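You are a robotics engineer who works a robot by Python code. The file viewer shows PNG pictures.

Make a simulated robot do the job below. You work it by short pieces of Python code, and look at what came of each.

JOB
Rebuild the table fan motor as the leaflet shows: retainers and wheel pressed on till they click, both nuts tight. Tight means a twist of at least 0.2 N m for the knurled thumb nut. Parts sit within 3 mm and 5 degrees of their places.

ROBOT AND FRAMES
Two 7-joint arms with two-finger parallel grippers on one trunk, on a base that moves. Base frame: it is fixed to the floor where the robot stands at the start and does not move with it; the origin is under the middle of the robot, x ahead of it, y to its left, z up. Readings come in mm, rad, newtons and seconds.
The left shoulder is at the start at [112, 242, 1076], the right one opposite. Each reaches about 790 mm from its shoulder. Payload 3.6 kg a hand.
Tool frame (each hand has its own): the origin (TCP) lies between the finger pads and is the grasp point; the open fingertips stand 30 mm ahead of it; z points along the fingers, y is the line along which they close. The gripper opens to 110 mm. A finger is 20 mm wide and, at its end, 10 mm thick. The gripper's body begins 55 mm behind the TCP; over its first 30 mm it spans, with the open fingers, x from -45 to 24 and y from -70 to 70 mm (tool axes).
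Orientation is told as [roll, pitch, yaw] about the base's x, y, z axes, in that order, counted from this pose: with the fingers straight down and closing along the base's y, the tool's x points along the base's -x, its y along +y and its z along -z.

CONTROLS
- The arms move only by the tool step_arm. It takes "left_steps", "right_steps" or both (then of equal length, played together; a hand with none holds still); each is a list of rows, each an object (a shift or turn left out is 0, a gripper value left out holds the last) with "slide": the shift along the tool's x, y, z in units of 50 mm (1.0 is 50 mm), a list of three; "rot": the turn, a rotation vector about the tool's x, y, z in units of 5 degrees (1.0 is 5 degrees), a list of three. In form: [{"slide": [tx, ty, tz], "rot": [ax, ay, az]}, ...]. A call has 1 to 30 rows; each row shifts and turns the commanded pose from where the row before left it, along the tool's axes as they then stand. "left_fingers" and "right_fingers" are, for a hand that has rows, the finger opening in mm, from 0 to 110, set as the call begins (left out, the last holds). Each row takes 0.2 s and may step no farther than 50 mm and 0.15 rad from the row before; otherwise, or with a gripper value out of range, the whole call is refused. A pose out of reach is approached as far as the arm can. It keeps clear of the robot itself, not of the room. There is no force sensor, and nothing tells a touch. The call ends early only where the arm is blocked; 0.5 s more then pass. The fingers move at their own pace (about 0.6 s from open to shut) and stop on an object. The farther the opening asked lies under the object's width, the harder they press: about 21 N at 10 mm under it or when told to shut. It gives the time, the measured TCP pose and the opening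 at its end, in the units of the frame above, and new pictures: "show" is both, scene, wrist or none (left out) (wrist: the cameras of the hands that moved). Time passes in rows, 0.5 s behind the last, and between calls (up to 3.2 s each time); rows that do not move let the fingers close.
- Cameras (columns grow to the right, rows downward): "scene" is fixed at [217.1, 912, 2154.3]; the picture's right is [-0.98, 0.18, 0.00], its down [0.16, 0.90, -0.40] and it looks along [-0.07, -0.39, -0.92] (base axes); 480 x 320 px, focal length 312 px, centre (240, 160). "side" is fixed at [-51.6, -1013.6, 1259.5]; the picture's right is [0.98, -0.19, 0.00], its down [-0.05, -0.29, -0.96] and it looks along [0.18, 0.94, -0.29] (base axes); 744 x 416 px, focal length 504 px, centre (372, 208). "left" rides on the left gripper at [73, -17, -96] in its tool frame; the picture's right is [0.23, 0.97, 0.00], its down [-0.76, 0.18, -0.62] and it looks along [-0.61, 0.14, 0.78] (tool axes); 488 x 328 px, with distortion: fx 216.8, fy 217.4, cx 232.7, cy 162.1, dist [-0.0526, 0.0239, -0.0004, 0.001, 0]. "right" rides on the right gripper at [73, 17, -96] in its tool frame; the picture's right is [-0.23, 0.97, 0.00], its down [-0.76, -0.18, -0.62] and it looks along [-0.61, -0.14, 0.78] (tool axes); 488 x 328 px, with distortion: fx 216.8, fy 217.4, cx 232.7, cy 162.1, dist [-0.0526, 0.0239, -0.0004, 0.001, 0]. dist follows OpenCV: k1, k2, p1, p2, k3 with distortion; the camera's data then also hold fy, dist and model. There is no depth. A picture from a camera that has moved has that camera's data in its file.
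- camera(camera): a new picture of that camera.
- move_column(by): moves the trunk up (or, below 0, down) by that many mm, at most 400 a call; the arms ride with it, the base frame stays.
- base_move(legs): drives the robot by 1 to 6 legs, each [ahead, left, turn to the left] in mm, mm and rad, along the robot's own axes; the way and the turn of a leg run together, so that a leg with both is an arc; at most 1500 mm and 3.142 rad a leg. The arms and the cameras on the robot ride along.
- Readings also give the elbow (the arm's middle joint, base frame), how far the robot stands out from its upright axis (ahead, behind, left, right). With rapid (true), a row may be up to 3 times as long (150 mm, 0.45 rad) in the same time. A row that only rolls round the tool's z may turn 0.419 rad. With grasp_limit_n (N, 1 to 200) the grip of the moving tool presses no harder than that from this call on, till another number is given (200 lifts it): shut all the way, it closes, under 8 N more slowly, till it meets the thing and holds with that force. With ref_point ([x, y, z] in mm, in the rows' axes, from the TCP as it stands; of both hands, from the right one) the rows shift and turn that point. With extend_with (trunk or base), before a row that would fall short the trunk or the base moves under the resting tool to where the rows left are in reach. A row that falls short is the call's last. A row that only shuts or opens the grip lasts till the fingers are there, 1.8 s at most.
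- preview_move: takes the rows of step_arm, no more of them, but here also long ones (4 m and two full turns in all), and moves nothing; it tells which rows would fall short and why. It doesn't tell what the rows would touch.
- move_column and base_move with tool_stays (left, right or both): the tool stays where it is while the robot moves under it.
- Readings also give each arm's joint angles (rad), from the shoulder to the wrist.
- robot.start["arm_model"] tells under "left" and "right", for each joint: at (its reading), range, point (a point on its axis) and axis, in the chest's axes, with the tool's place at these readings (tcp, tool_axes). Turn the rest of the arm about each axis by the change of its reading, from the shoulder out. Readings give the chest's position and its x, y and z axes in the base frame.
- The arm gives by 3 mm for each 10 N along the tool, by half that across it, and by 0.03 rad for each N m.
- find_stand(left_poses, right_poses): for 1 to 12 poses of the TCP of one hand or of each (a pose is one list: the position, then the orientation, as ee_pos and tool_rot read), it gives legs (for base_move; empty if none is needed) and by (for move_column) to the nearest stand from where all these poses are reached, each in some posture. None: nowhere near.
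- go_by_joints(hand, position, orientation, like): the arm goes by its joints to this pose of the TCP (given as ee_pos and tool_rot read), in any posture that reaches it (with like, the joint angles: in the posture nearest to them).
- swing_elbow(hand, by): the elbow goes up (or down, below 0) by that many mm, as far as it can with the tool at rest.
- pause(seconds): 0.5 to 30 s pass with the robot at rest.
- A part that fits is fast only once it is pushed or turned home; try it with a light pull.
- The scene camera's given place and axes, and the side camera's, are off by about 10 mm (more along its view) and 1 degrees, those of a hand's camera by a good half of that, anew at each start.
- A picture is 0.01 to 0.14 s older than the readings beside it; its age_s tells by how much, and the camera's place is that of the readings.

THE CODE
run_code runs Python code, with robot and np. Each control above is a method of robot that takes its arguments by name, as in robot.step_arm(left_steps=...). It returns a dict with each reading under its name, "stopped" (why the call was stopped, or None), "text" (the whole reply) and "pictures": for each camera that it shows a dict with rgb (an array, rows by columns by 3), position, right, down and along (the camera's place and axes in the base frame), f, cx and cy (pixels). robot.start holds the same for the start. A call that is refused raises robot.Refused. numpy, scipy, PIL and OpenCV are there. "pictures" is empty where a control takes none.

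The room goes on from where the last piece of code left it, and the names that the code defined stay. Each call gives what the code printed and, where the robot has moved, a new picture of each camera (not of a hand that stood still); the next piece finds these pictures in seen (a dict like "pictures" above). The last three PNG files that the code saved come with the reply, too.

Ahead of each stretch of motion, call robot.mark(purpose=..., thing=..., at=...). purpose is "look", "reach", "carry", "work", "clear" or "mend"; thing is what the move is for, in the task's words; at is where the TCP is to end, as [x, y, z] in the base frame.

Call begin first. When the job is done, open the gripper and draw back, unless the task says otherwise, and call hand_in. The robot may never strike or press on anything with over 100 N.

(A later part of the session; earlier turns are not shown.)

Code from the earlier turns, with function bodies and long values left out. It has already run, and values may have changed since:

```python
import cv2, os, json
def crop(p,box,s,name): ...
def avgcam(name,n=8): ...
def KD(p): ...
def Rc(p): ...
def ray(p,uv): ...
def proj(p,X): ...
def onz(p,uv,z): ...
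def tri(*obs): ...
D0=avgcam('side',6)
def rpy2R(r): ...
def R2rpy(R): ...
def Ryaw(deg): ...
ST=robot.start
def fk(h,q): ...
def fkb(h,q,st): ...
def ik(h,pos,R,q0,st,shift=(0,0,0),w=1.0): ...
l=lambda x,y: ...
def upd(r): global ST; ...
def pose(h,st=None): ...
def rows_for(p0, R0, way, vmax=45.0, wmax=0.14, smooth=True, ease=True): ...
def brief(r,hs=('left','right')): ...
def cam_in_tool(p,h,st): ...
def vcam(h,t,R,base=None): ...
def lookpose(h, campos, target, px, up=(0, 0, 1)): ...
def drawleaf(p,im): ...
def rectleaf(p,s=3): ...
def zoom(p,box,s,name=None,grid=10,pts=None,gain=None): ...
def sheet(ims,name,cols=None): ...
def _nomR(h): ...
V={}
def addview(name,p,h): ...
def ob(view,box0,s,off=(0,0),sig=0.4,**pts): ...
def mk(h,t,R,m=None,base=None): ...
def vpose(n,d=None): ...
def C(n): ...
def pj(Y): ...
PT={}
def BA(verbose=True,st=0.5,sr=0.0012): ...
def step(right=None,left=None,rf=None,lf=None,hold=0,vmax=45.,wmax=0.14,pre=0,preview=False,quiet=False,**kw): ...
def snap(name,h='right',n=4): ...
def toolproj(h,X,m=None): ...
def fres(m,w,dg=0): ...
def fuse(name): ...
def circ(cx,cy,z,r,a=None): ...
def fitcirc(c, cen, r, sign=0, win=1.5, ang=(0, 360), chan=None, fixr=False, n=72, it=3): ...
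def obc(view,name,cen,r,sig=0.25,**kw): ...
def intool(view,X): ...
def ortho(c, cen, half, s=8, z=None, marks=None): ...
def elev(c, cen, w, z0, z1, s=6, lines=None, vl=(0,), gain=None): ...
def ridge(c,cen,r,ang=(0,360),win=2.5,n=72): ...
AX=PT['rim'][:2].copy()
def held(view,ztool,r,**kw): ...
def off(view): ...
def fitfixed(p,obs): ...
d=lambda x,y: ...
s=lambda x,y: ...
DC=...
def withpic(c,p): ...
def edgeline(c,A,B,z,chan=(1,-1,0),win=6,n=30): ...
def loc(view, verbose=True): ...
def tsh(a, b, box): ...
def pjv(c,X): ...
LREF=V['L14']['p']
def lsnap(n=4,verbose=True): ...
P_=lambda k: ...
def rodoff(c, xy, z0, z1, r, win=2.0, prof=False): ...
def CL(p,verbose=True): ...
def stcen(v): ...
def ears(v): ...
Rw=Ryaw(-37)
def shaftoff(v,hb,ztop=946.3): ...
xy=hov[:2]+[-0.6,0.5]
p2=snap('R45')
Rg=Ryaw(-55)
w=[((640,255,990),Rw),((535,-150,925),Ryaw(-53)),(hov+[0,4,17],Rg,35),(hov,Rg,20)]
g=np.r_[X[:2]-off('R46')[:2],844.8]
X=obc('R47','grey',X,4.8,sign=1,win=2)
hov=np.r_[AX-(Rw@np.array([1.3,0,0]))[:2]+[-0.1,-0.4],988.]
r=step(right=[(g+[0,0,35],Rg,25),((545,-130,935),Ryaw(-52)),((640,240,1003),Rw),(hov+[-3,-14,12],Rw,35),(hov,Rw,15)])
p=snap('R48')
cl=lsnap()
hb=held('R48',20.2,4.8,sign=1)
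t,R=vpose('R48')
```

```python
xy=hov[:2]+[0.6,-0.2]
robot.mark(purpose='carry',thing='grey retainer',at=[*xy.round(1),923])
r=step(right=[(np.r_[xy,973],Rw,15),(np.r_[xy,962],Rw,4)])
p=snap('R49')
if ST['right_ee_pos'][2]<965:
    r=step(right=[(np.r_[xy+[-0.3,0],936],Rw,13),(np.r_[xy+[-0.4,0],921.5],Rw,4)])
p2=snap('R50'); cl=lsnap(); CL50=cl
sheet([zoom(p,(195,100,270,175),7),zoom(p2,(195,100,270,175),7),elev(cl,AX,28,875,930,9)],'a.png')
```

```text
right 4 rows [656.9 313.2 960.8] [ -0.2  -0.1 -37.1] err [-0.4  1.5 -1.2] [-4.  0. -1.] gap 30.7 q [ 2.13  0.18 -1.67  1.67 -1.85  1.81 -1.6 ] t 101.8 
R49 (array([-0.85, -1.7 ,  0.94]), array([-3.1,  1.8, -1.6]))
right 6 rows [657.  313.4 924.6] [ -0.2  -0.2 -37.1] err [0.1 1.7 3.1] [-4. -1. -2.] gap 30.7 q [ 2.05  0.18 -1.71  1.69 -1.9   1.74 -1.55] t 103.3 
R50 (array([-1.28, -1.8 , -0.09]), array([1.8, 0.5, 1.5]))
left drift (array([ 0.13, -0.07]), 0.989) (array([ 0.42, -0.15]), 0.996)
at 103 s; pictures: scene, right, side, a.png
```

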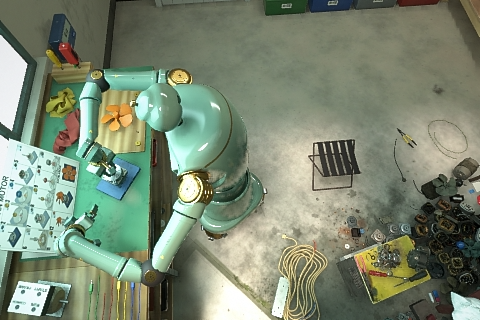

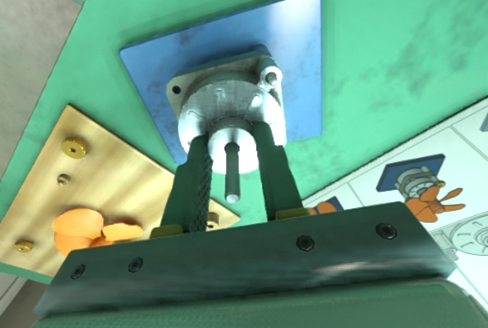

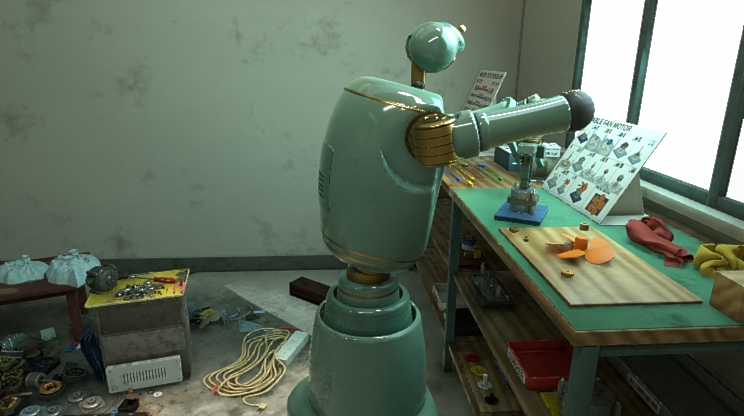

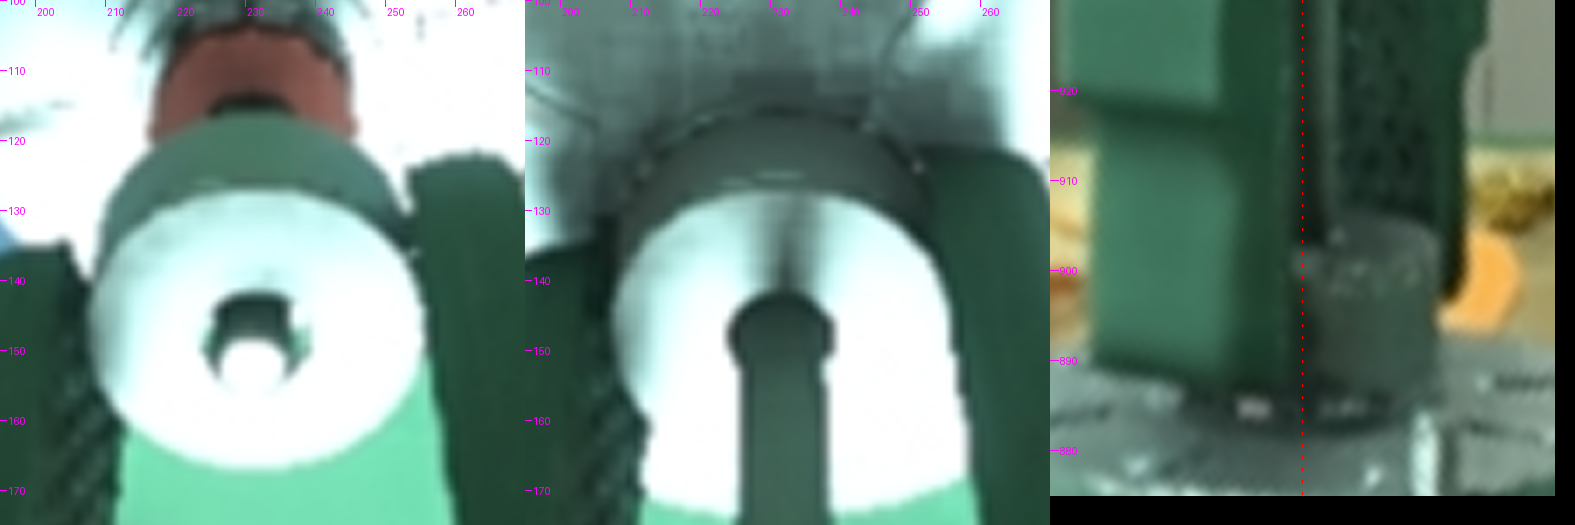

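```python
def ltrack(c0,c1,cen,w,z0,z1,x0=None):
    # shift (right, up) in mm of a patch in the left camera's upright view
    s_=6; A=np.array(elev(c0,cen,w+8,z0-8,z1+8,s_,vl=())); B=np.array(elev(c1,cen,w+8,z0-8,z1+8,s_,vl=()))
    a,b=(8*s_,A.shape[1]-8*s_) if x0 is None else [int((w+8+v)*s_) for v in x0]
    o=tsh({'rgb':A},{'rgb':B},(a,8*s_,b,A.shape[0]-8*s_))
    return None if o is None else ((o[0]*[1,-1]/s_).round(2),o[1])
xy=xy+[-0.4,0]
robot.mark(purpose='work',thing='grey retainer',at=[*xy.round(1),923])
r=step(right=[(np.r_[xy,916],Rw,2.5)])
p=snap('R51'); cl=lsnap(verbose=False); print('finger',ltrack(CL50,cl,AX,25,910,925,(-22,-4)),'in hand',tsh(V['R50']['p'],p,(210,122,228,140)))
r=step(right=[(np.r_[xy,926.3],Rw,4)])
p2=snap('R52'); cl2=lsnap(verbose=False); print('finger',ltrack(CL50,cl2,AX,25,910,925,(-22,-4)),'in hand',tsh(V['R50']['p'],p2,(210,122,228,140)))
sheet([elev(q,AX,28,875,930,9) for q in(CL50,cl,cl2)],'a.png')
```

```text
right 3 rows [655.8 312.2 922.2] [  0.1   0.1 -37.2] err [-1.1  0.5  6.2] [ 1.  0. -3.] gap 31.1 q [ 2.05  0.18 -1.71  1.7  -1.9   1.74 -1.54] t 104.2 
R51 (array([ 0.27, -0.1 , -0.41]), array([0.4, 0.3, 0.5]))
finger (array([-0.22, -1.79]), 0.996) in hand (array([0.16, 0.96]), 0.993)
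right 3 rows [657.4 312.  924.4] [ -0.1   0.1 -37.2] err [ 0.5  0.3 -1.9] [-1.  2. -4.] gap 31.1 q [ 2.06  0.18 -1.71  1.69 -1.89  1.74 -1.55] t 105.3 
R52 (array([-1.31, -0.05,  1.46]), array([-1.3,  1.5,  1. ]))
finger (array([-0.33,  1.58]), 0.995) in hand (array([0.15, 1.01]), 0.994)
at 105 s; pictures: scene, side, a.png
```

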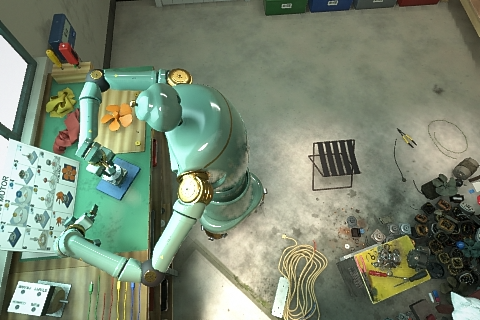

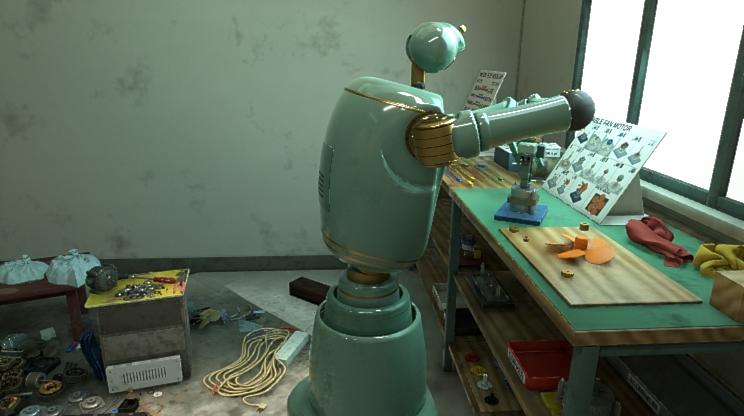

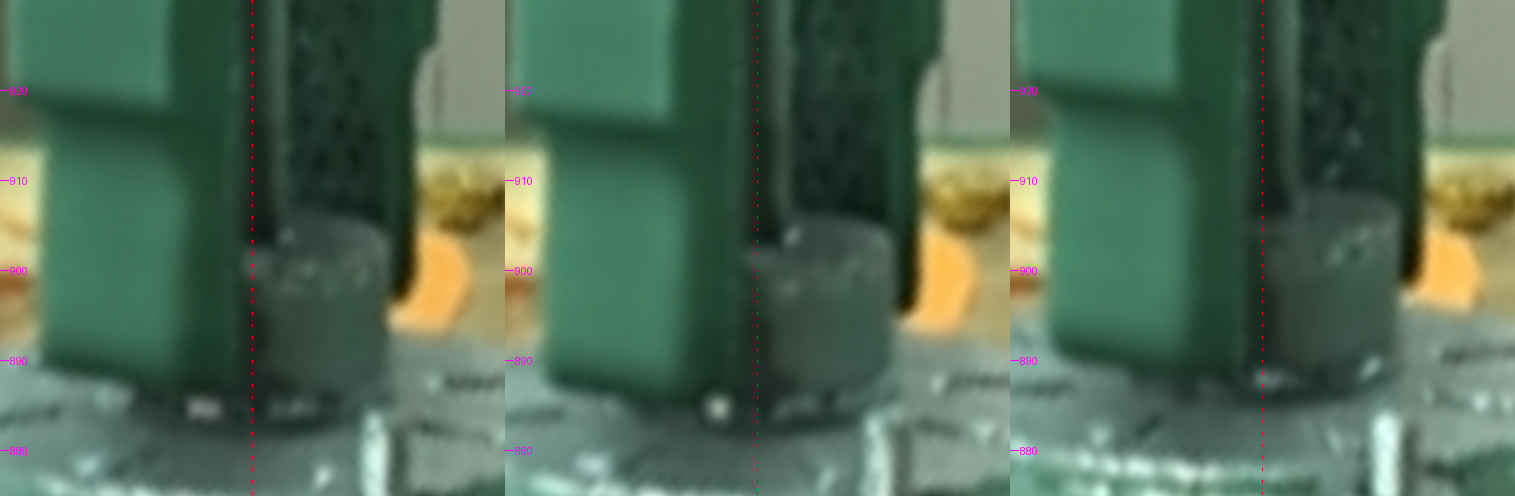

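```python
print('shield',ltrack(cl,cl2,AX,45,862,882,(20,42)),'ear',ltrack(cl,cl2,AX,45,840,876,(4,26)))
sheet([elev(q,AX,58,825,925,7) for q in(cl,cl2)],'a.png')
```

```text
shield (array([0.14, 0.19]), 0.769) ear (array([0.19, 3.5 ]), 0.946)
at 105 s; pictures: a.png
```

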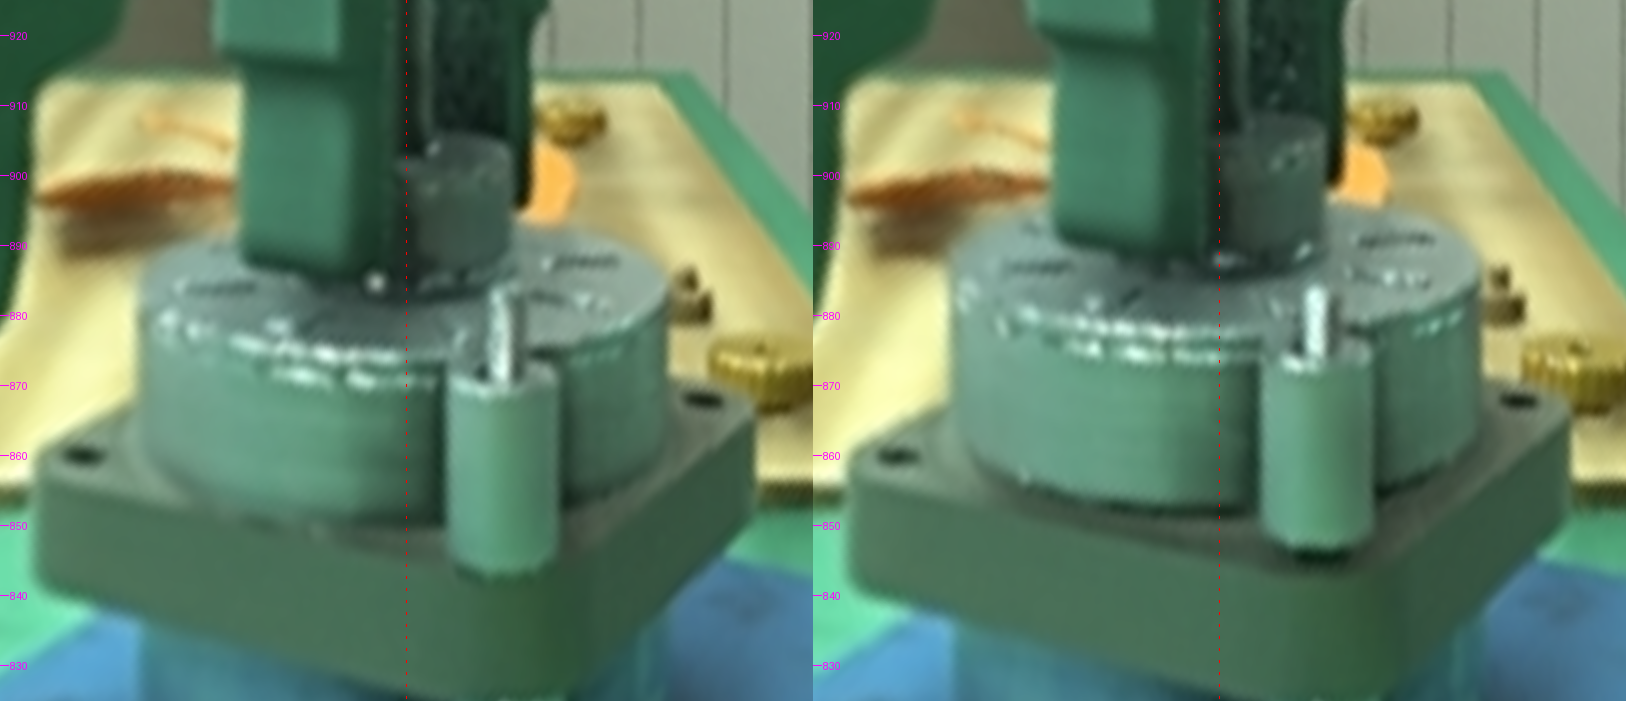

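```python
r=step(right=[(np.r_[xy,919],Rw,3)])
cl3=lsnap(verbose=False); print('ear back',ltrack(cl,cl3,AX,45,840,876,(4,26)))
robot.mark(purpose='clear',thing='grey retainer',at=[*AX.round(),990])
r=step(right=[(np.r_[xy,922],Rw,3),(np.r_[xy,940],Rw,18),(np.r_[xy,990],Rw,25)],rf=42)
p1=snap('R53'); fuse('R53'); cl4=lsnap(); CLbase=cl4
Rn=Ryaw(35); hov=np.r_[PT['nut2'][:2]+[0.5,-0.2],884.]
w=[((622,255,985),Ryaw(-12)),((562,168,922),Ryaw(28)),(hov+[0,0,16],Rn,35),(hov,Rn,20)]
step(right=w,preview=True)
robot.mark(purpose='reach',thing='first thumb nut',at=hov.round(1).tolist())
r=step(right=w)
p=snap('R54'); fuse('R54')
sheet([elev(cl4,AX,58,825,955,7),elev(CL(LREF,False),PT['nut2'],25,800,840,14)],'a.png')
sheet([zoom(p,(180,80,290,170),8,pts=pjv(C('R54'),PT['nut2'])),ortho(C('R54'),PT['nut2'],18,20,marks=[(*PT['nut2'][:2],14.5)])],'b.png')
```

```text
right 3 rows [657.  311.7 921. ] [  0.   -0.1 -37.2] err [ 0.1 -0.   2. ] [-1. -1. -4.] gap 31.1 q [ 2.05  0.18 -1.71  1.69 -1.9   1.74 -1.54] t 106.1 
ear back (array([-0.04, -0.06]), 0.986)
right 4 rows [656.5 311.8 989.6] [  0.    0.1 -37.2] err [-0.4  0.1 -0.4] [ 1.  1. -4.] gap 42.1 q [ 2.18  0.18 -1.66  1.64 -1.81  1.85 -1.64] t 107.4 
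R53 (array([-0.06,  1.03, -0.08]), array([ 0.4, -0.2,  2.7]))
left drift (array([-0.07,  0.  ]), 0.99) (array([0.03, 0.  ]), 0.999)
10 rows: every row is in reach
right 10 rows [557.1 155.3 884.4] [ 0.3  0.2 35. ] err [ 2.3 -0.   0.4] [2. 6. 0.] gap 42.1 q [ 2.12  0.72 -1.86  2.39 -1.98  1.61 -2.6 ] t 109.8 
R54 (array([-1.15, -0.98,  0.36]), array([-3. , -2.2,  0.9]))
at 110 s; pictures: scene, right, side, a.png, b.png
```

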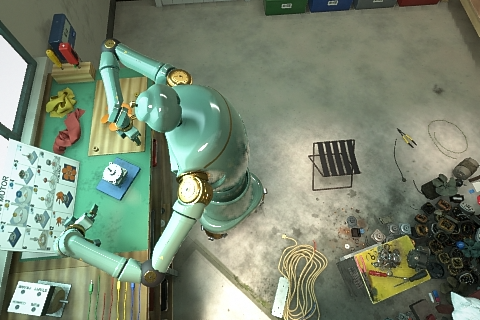

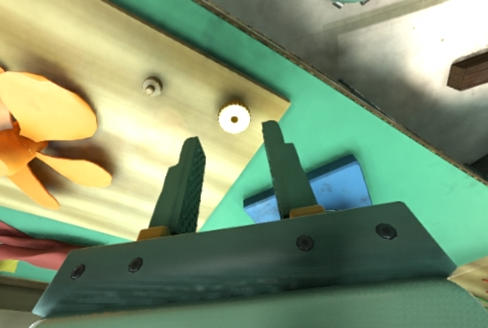

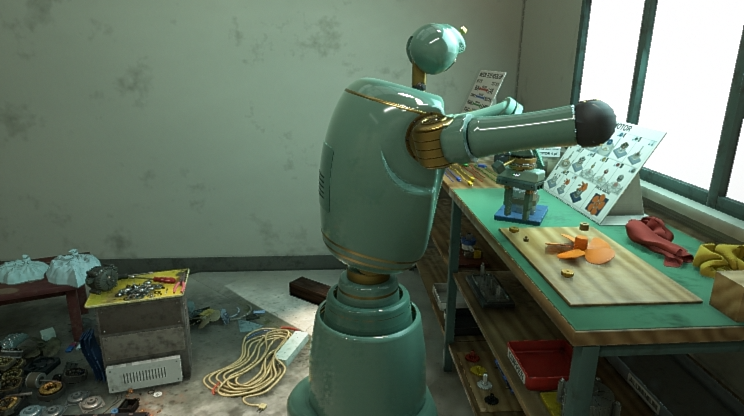

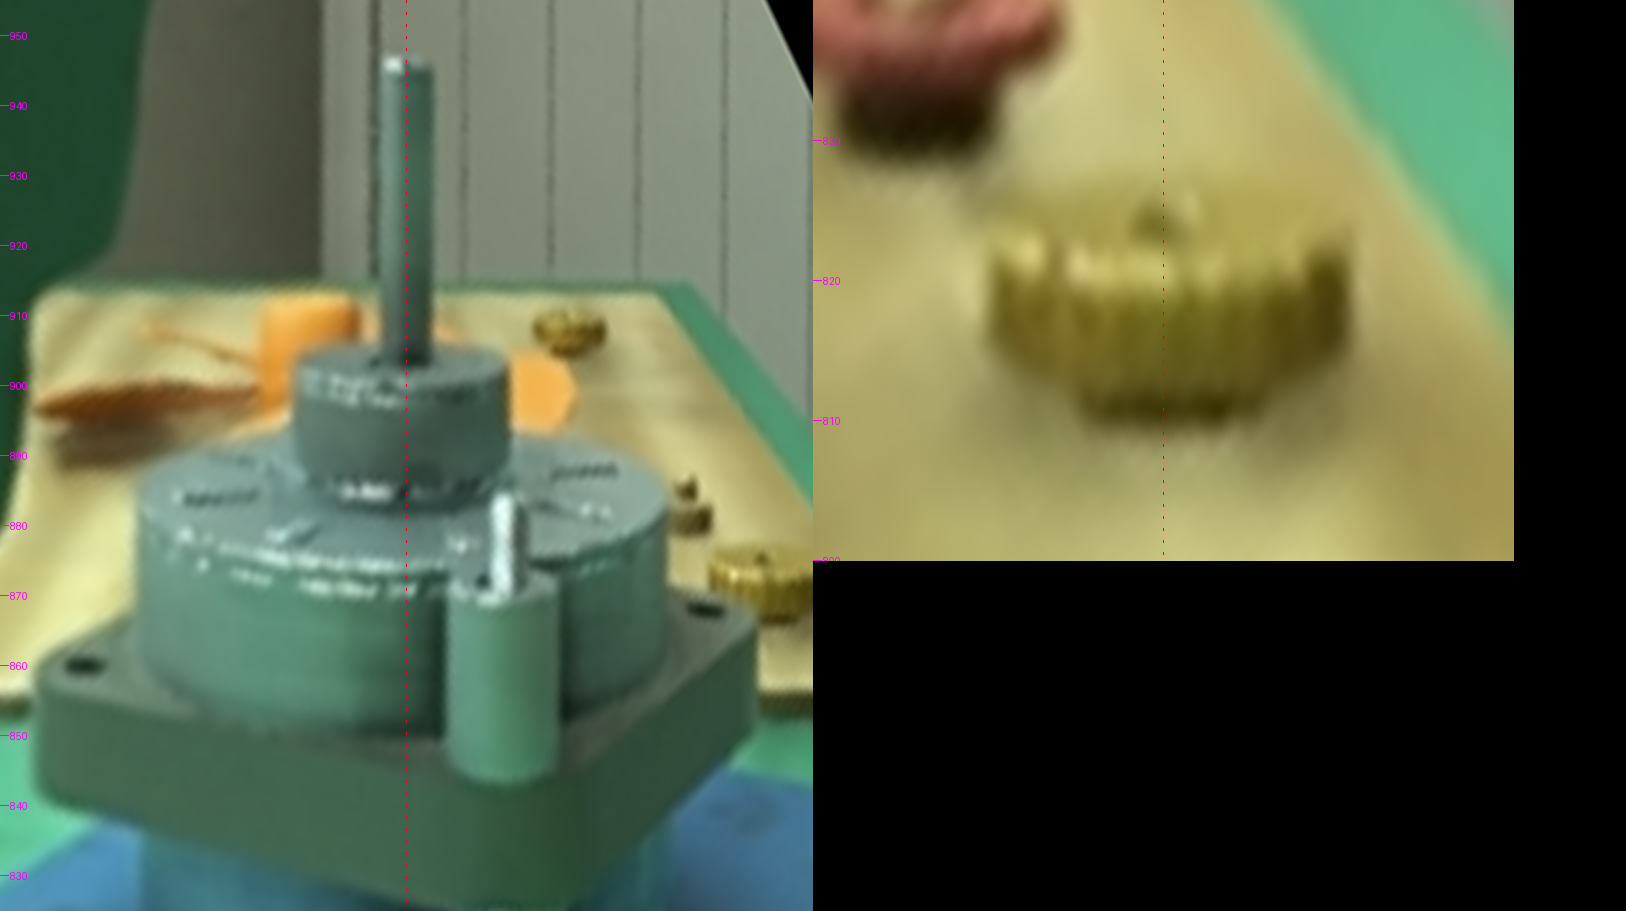

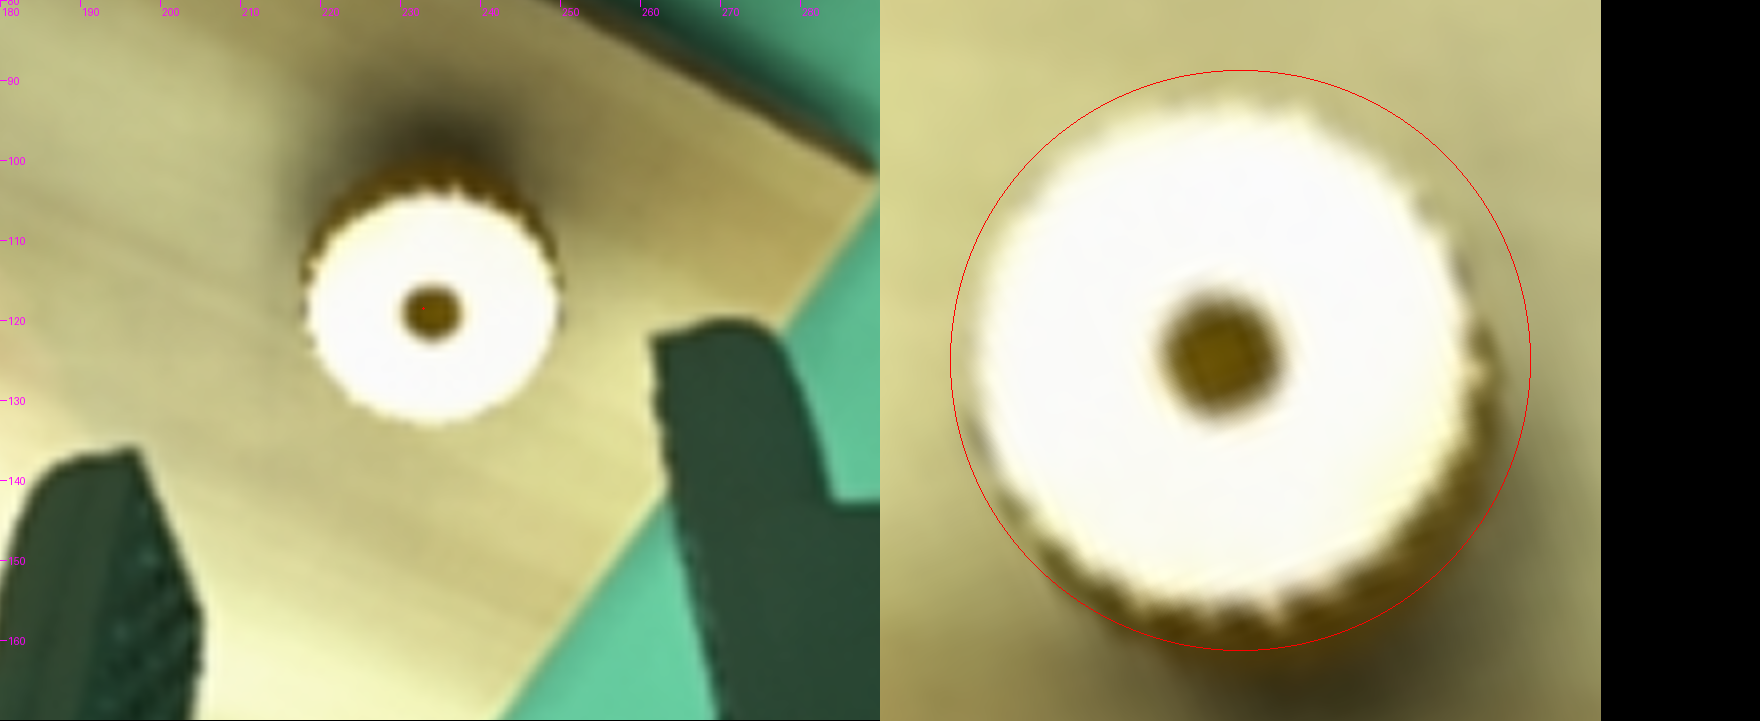

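```python
X=obc('R54','nut2',PT['nut2'],3,sign=1); print(off('R54'))
g=np.r_[X[:2]-off('R54')[:2],846.0]
robot.mark(purpose='reach',thing='first thumb nut',at=g.round(1).tolist())
r=step(right=[(g+[0,0,13],Rn,26),(g,Rn,13)])
p=snap('R55'); fuse('R55')
X=obc('R55','nut2',X,3,sign=1,win=2); print(intool('R55',X))
t,R=vpose('R55'); print('outer',fitcirc(C('R55'),X,12.7,sign=-1,win=1.5,chan=(0,0,1)))
BA(['nut2','nut1','grey'],st=0.6); print(intool('R55',PT['nut2']))
zoom(p,(180,100,290,190),8,'b.png')
```

```text
R54 nut2 [554.47 156.46 823.55] r 2.91 e 0.07 1.0
[ 1.14368107 -0.34178008  0.38630084]
right 2 rows [553.3 156.6 846.3] [ 0.2  0.3 34.8] err [-0.  -0.2  0.3] [ 0.  6. -3.] gap 42.1 q [ 2.03  0.69 -1.93  2.39 -2.09  1.55 -2.53] t 110.7 
R55 (array([-0.2 , -0.1 ,  0.03]), array([-1. , -2.3,  1.9]))
R55 nut2 [554.14 155.74 823.55] r 2.94 e 0.08 1.0
[-0.28807028 -1.29207035 22.66012738]
outer (array([554.15228103, 155.6990039 , 823.54747902]), np.float64(12.27128183922837), np.float64(0.1963244580494378), np.float64(1.0))
rms px 0.2 big []
mount R [ 5.8  1.6  1.1 -1.3 -0.8 -9.6] [0.3 0.2 0.3 1.7 1.2 1. ]  L [ 4.9 -3.7 -3.   0.2 -4.6  1.8] [1.2 1.2 1.5 3.1 2.9 2.9]
grey [ 524.1 -194.1  824.7] [0.3 0.5 0.9] 4
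nut1 [ 540.  -126.5  823.5] [0.4 0.4 0.5] 3
nut2 [554.3 155.7 823.5] [0.3 0.3 0.4] 8
[-0.36194224 -1.32123435 22.7796382 ]
at 111 s; pictures: scene, right, side, b.png
```

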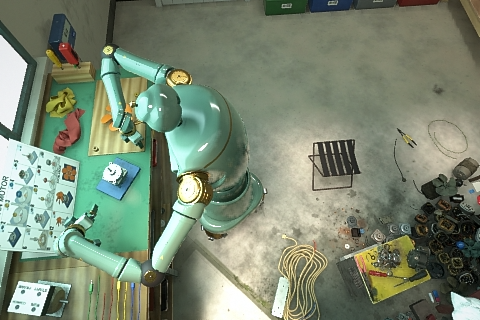

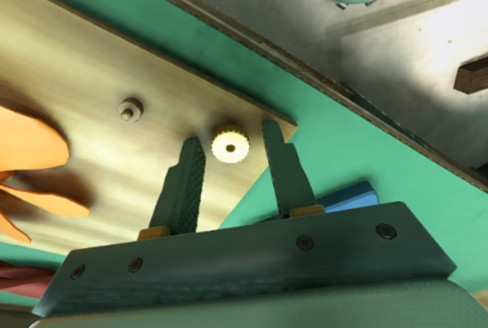

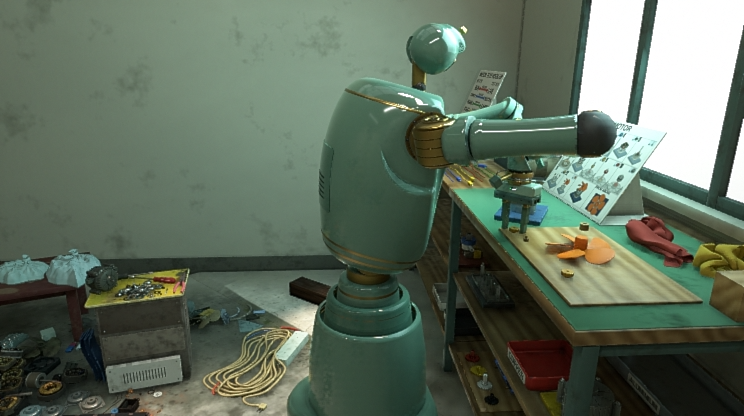

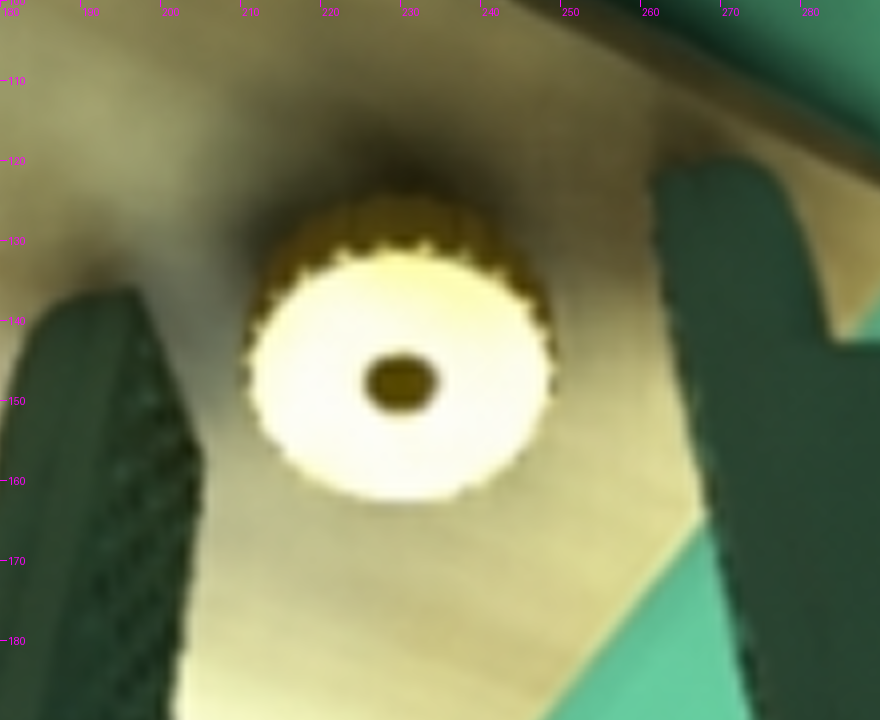

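```python
g=g+Rn@np.array([-0.2,-1.1,0])
r=step(right=[(g,Rn,5)],rf=0,hold=2)
assert 21<r['right_finger_gap']<28
SL=np.array([649.1,358.4]); SR=np.array([662.1,267.7])
hov=np.r_[SL+[-0.2,-0.2],957.]
w=[(g+[0,0,40],Rn,25),((568,230,945),Rn),((600,335,968),Rn),(hov+[-12,-2,8],Rn,30),(hov,Rn,15)]
step(right=w,preview=True)
robot.mark(purpose='carry',thing='first thumb nut',at=hov.round(1).tolist())
r=step(right=w)
p=snap('R56'); fuse('R56'); cl=lsnap()
hb=held('R56',22.7,3,sign=1); t,R=vpose('R56'); print('nut',(t+R@hb).round(2))
sheet([zoom(p,(195,90,270,175),11,pts=pjv(C('R56'),np.array([(*SL,895.5),(*SL,885.7)]))),elev(cl,SL,30,875,950,12)],'a.png')
```

```text
right 3 rows [554.4 155.8 847.9] [ 0.   0.2 35. ] err [ 0.3 -0.2  1.9] [-2.  3. -1.] gap 23.7 q [ 2.03  0.7  -1.93  2.39 -2.09  1.55 -2.54] t 111.6 
9 rows: every row is in reach
right 9 rows [650.1 358.3 956.7] [ 0.1  0.2 35. ] err [ 1.2  0.1 -0.3] [-1.  4. -1.] gap 23.7 q [ 2.18  0.03 -1.73  1.56 -1.75  1.73 -2.81] t 113.8 
R56 (array([ 0.71,  0.71, -0.65]), array([-0.4,  0.7,  0.1]))
left drift (array([-0.79, -0.5 ]), 0.928) (array([ 0.04, -0.  ]), 0.999)
held [-0.33 -0.17 22.7 ] r 2.93 e 0.08 1.0
nut [650.24 358.54 933.88]
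at 114 s; pictures: scene, right, side, a.png
```

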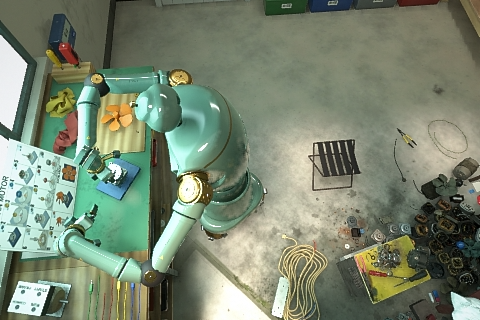

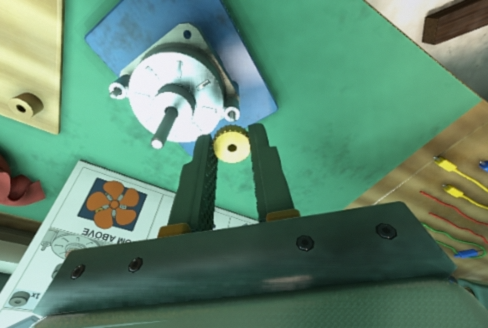

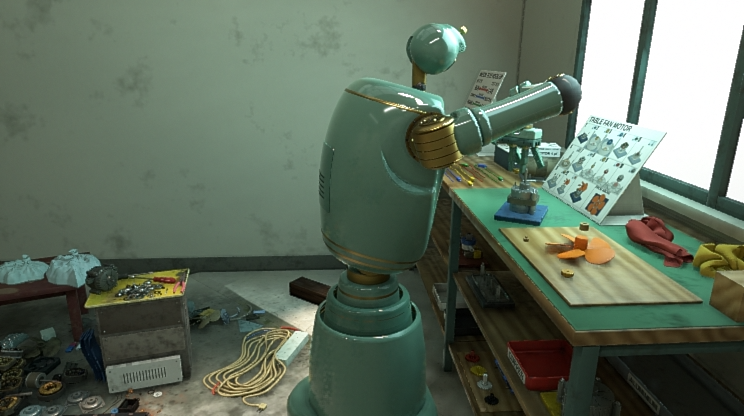

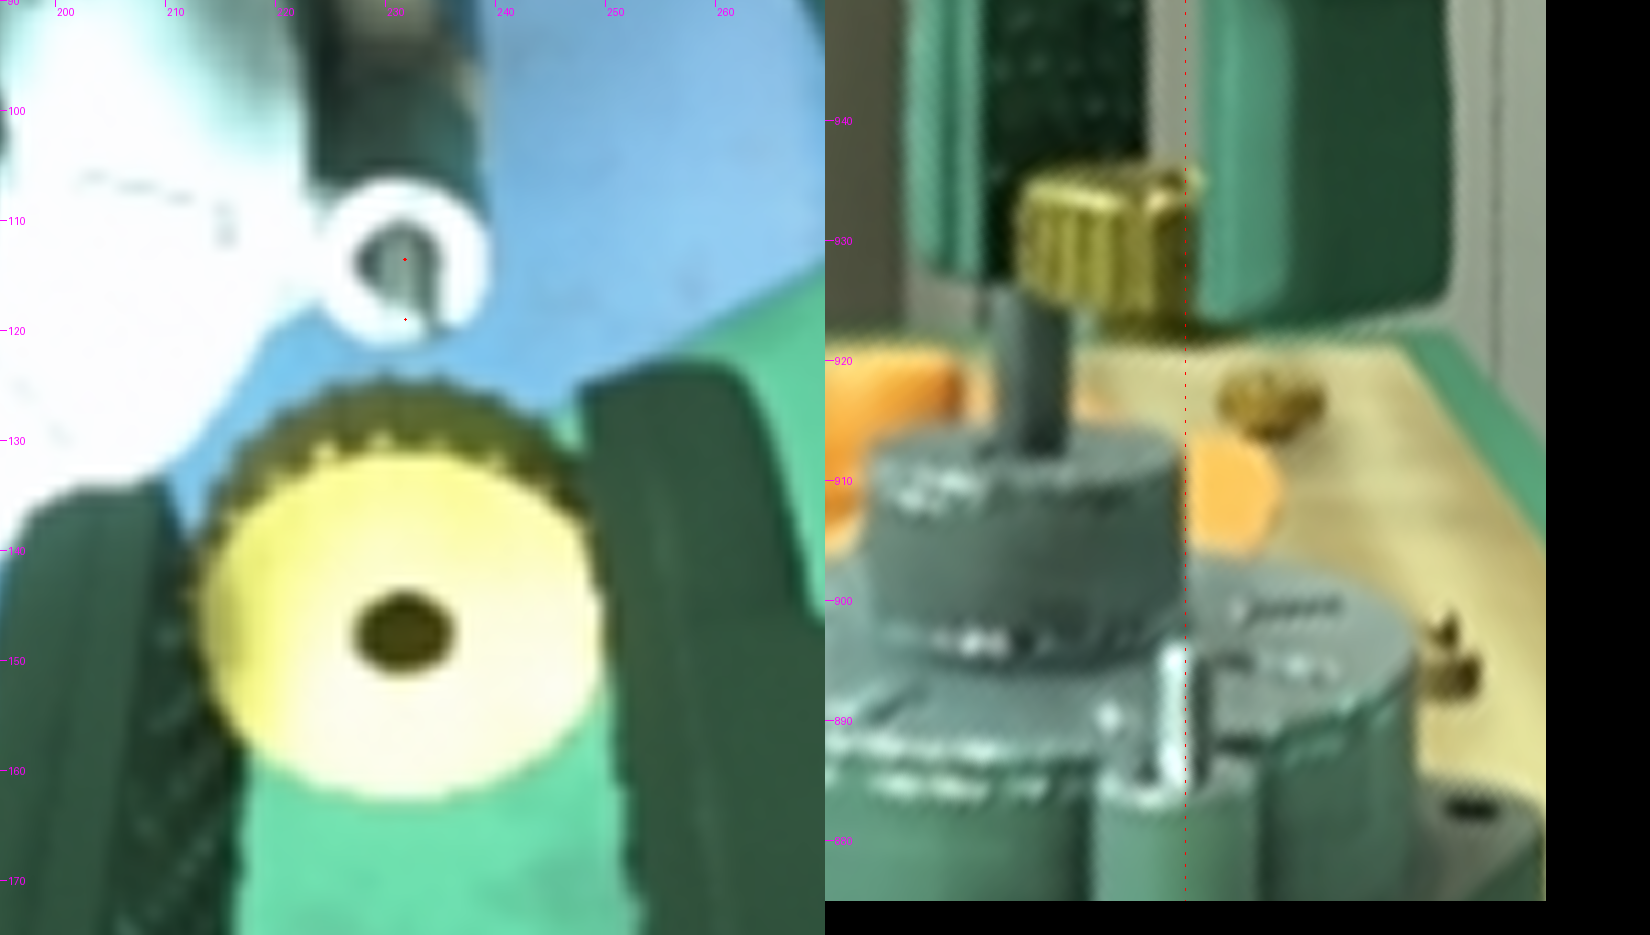

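```python
def CL(p,verbose=True):
    sh2=tsh(LREF,p,(165,0,230,90))
    if verbose: print('left drift',sh2)
    d_=sh2[0]+np.array([-0.25,0])
    q=dict(C('L3')); q['rgb']=cv2.warpAffine(p['rgb'],np.array([[1,0,d_[0]],[0,1,d_[1]]],np.float32),(488,328),flags=cv2.INTER_CUBIC|cv2.WARP_INVERSE_MAP,borderMode=cv2.BORDER_REPLICATE); return q
xy=hov[:2]+[-1.3,0.1]
robot.mark(purpose='carry',thing='first thumb nut',at=[*xy.round(1),928])
r=step(right=[(np.r_[xy,938],Rn,19),(np.r_[xy,932],Rn,6)])
p=snap('R57'); fuse('R57'); cl=lsnap(); CLn0=cl
hb=held('R57',22.2,3,sign=1); t,R=vpose('R57'); print('nut',(t+R@hb).round(2))
c=C('R57'); print('holeA',fitcirc(c,(609.9,306.4,863.5),3,win=1.8,sign=1)[0],'in R56',fitcirc(C('R56'),(609.9,306.4,863.5),3,win=1.8,sign=1)[0])
sheet([zoom(p,(195,90,270,175),11),elev(cl,SL,30,875,930,14)],'a.png')
```

```text
right 3 rows [647.1 358.2 931.5] [ 0.   0.2 35. ] err [-0.5 -0.1 -0.5] [-2.  3. -1.] gap 23.7 q [ 2.13  0.03 -1.75  1.58 -1.78  1.69 -2.76] t 114.7 
R57 (array([ 0.84, -0.07,  0.23]), array([-2. , -1.3, -1.1]))
left drift (array([0.05, 0.03]), 0.999)
held [ 2.00e-02 -9.00e-02  2.22e+01] r 2.93 e 0.08 1.0
nut [647.54 358.07 909.54]
holeA [609.01386512 305.73052214 863.5       ] in R56 [609.86276786 306.28354743 863.5       ]
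at 115 s; pictures: scene, right, side, a.png
```

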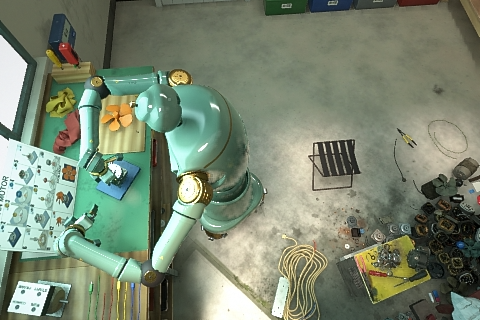

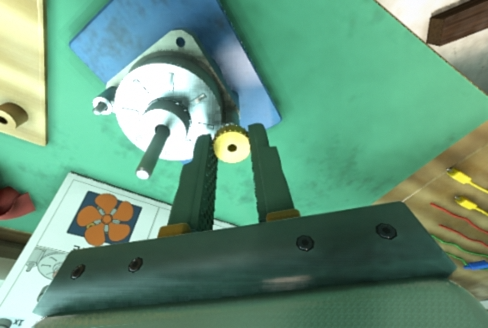

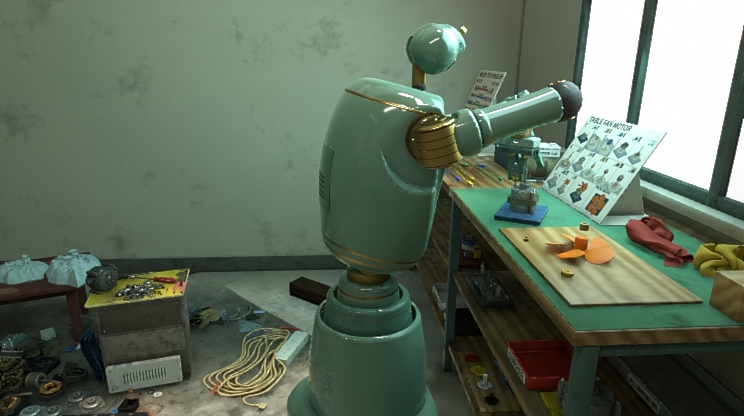

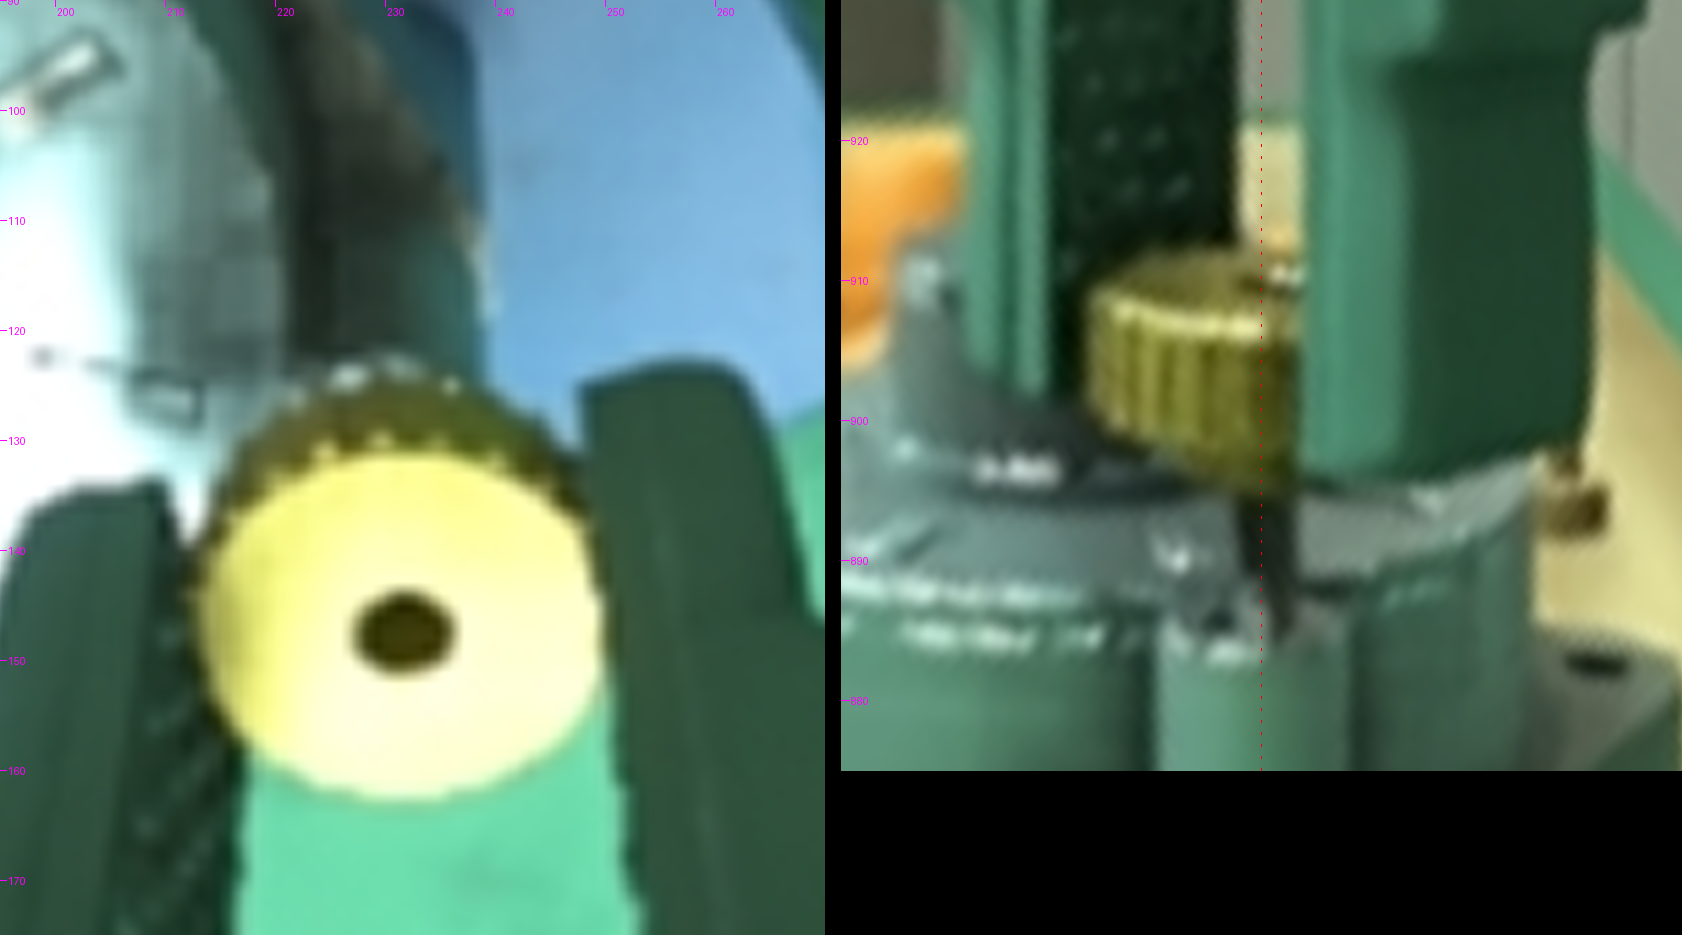

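```python
xy=xy+[0.35,0.05]
r=step(right=[(np.r_[xy,925],Rn,2.4)])
p=snap('R58'); cl=lsnap(); CLn1=cl
print('finger',ltrack(CLn0,cl,SL,25,918,930,(4,24)),'nut',ltrack(CLn0,cl,SL,25,901,912,(-13,1)))
sheet([zoom(p,(195,90,270,175),9),elev(cl,SL,30,875,930,14)],'a.png')
```

```text
right 3 rows [649.1 358.8 925. ] [ 0.1  0.2 35. ] err [1.1 0.4 0. ] [-0.  4. -1.] gap 23.7 q [ 2.12  0.03 -1.76  1.58 -1.79  1.67 -2.76] t 115.8 
R58 (array([0.15, 0.01, 0.67]), array([ 1.1, -0.3, -0.8]))
left drift (array([ 0.04, -0.03]), 0.999)
finger (array([1.95, 3.17]), 0.817) nut None
at 116 s; pictures: scene, right, side, a.png
```

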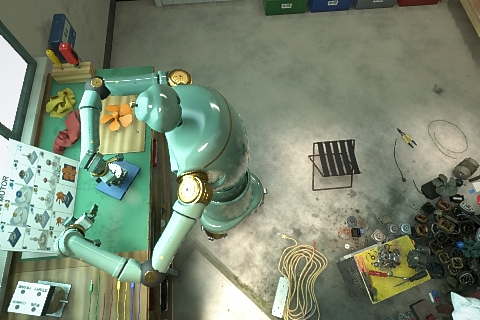

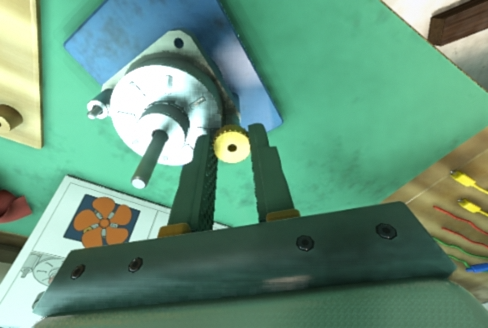

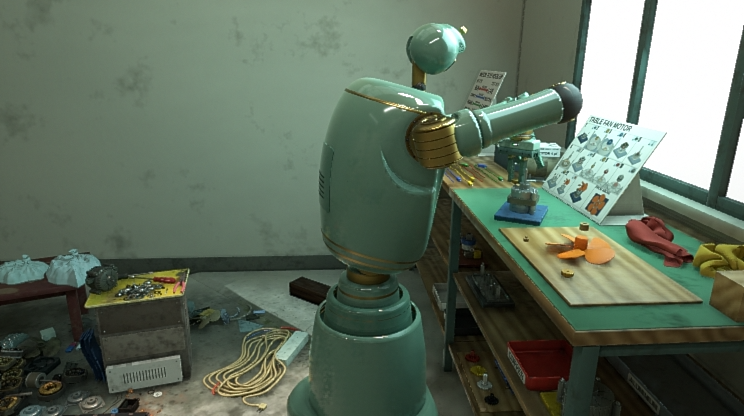

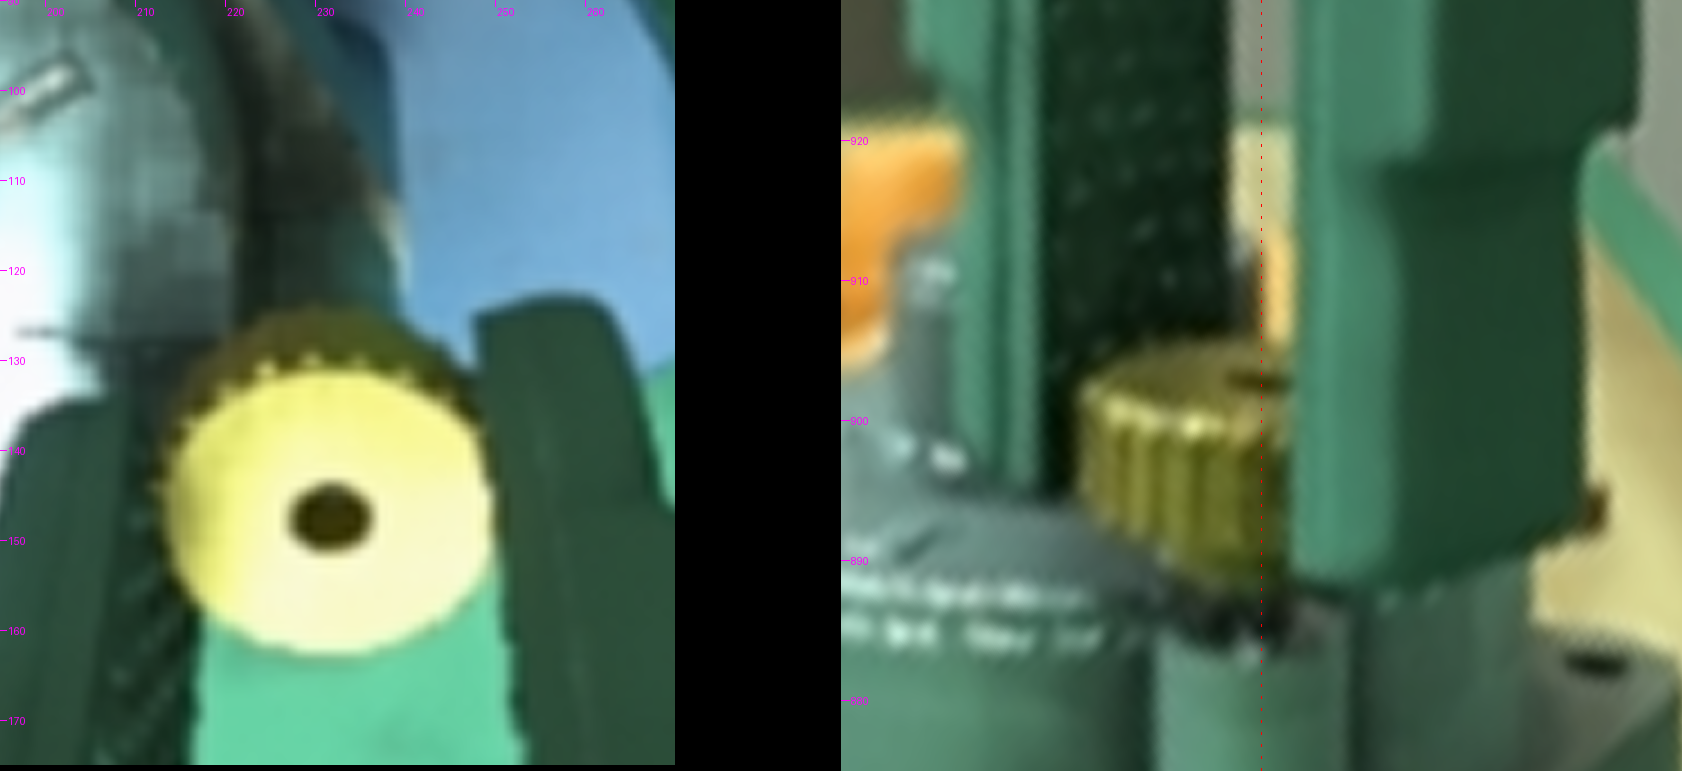

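```python
def ltrack(c0,c1,cen,w,z0,z1,x0=None):
    s_=6; m=10; A=np.array(elev(c0,cen,w+m,z0-m,z1+m,s_,vl=())); B=np.array(elev(c1,cen,w+m,z0-m,z1+m,s_,vl=()))
    a,b=(m*s_,A.shape[1]-m*s_) if x0 is None else [int((w+m+v)*s_) for v in x0]
    T=A[m*s_:A.shape[0]-m*s_,a:b]; S_=B[:,max(a-3*s_,0):b+3*s_]
    res_=cv2.matchTemplate(S_,T,cv2.TM_CCOEFF_NORMED); _,mx,_,lc=cv2.minMaxLoc(res_)
    return np.round([(lc[0]+max(a-3*s_,0)-a)/s_,-(lc[1]-m*s_)/s_],2),round(mx,3)
print(ltrack(CLn0,CLn1,SL,25,901,912,(-13,1)))
r=step(right=[(np.r_[xy,920.5],Rn,1.6)])
p=snap('R59'); cl=lsnap(); CLn2=cl
print('nut',ltrack(CLn1,cl,SL,25,894,905,(-13,1)))
sheet([zoom(p,(195,90,270,175),9),elev(cl,SL,30,875,930,14)],'a.png')
```

```text
(array([-0.67, -7.  ]), 0.94)
right 3 rows [649.  359.9 924. ] [ 0.2  0.1 35. ] err [1.  1.5 3.5] [2. 4. 0.] gap 23.7 q [ 2.12  0.03 -1.76  1.58 -1.79  1.67 -2.76] t 116.5 
R59 (array([-0.05, -0.84,  0.59]), array([-2.8, -1.2, -1.8]))
left drift (array([0.4 , 0.09]), 0.998)
nut (array([ 0. , -1.5]), 0.887)
at 117 s; pictures: scene, side, a.png
```

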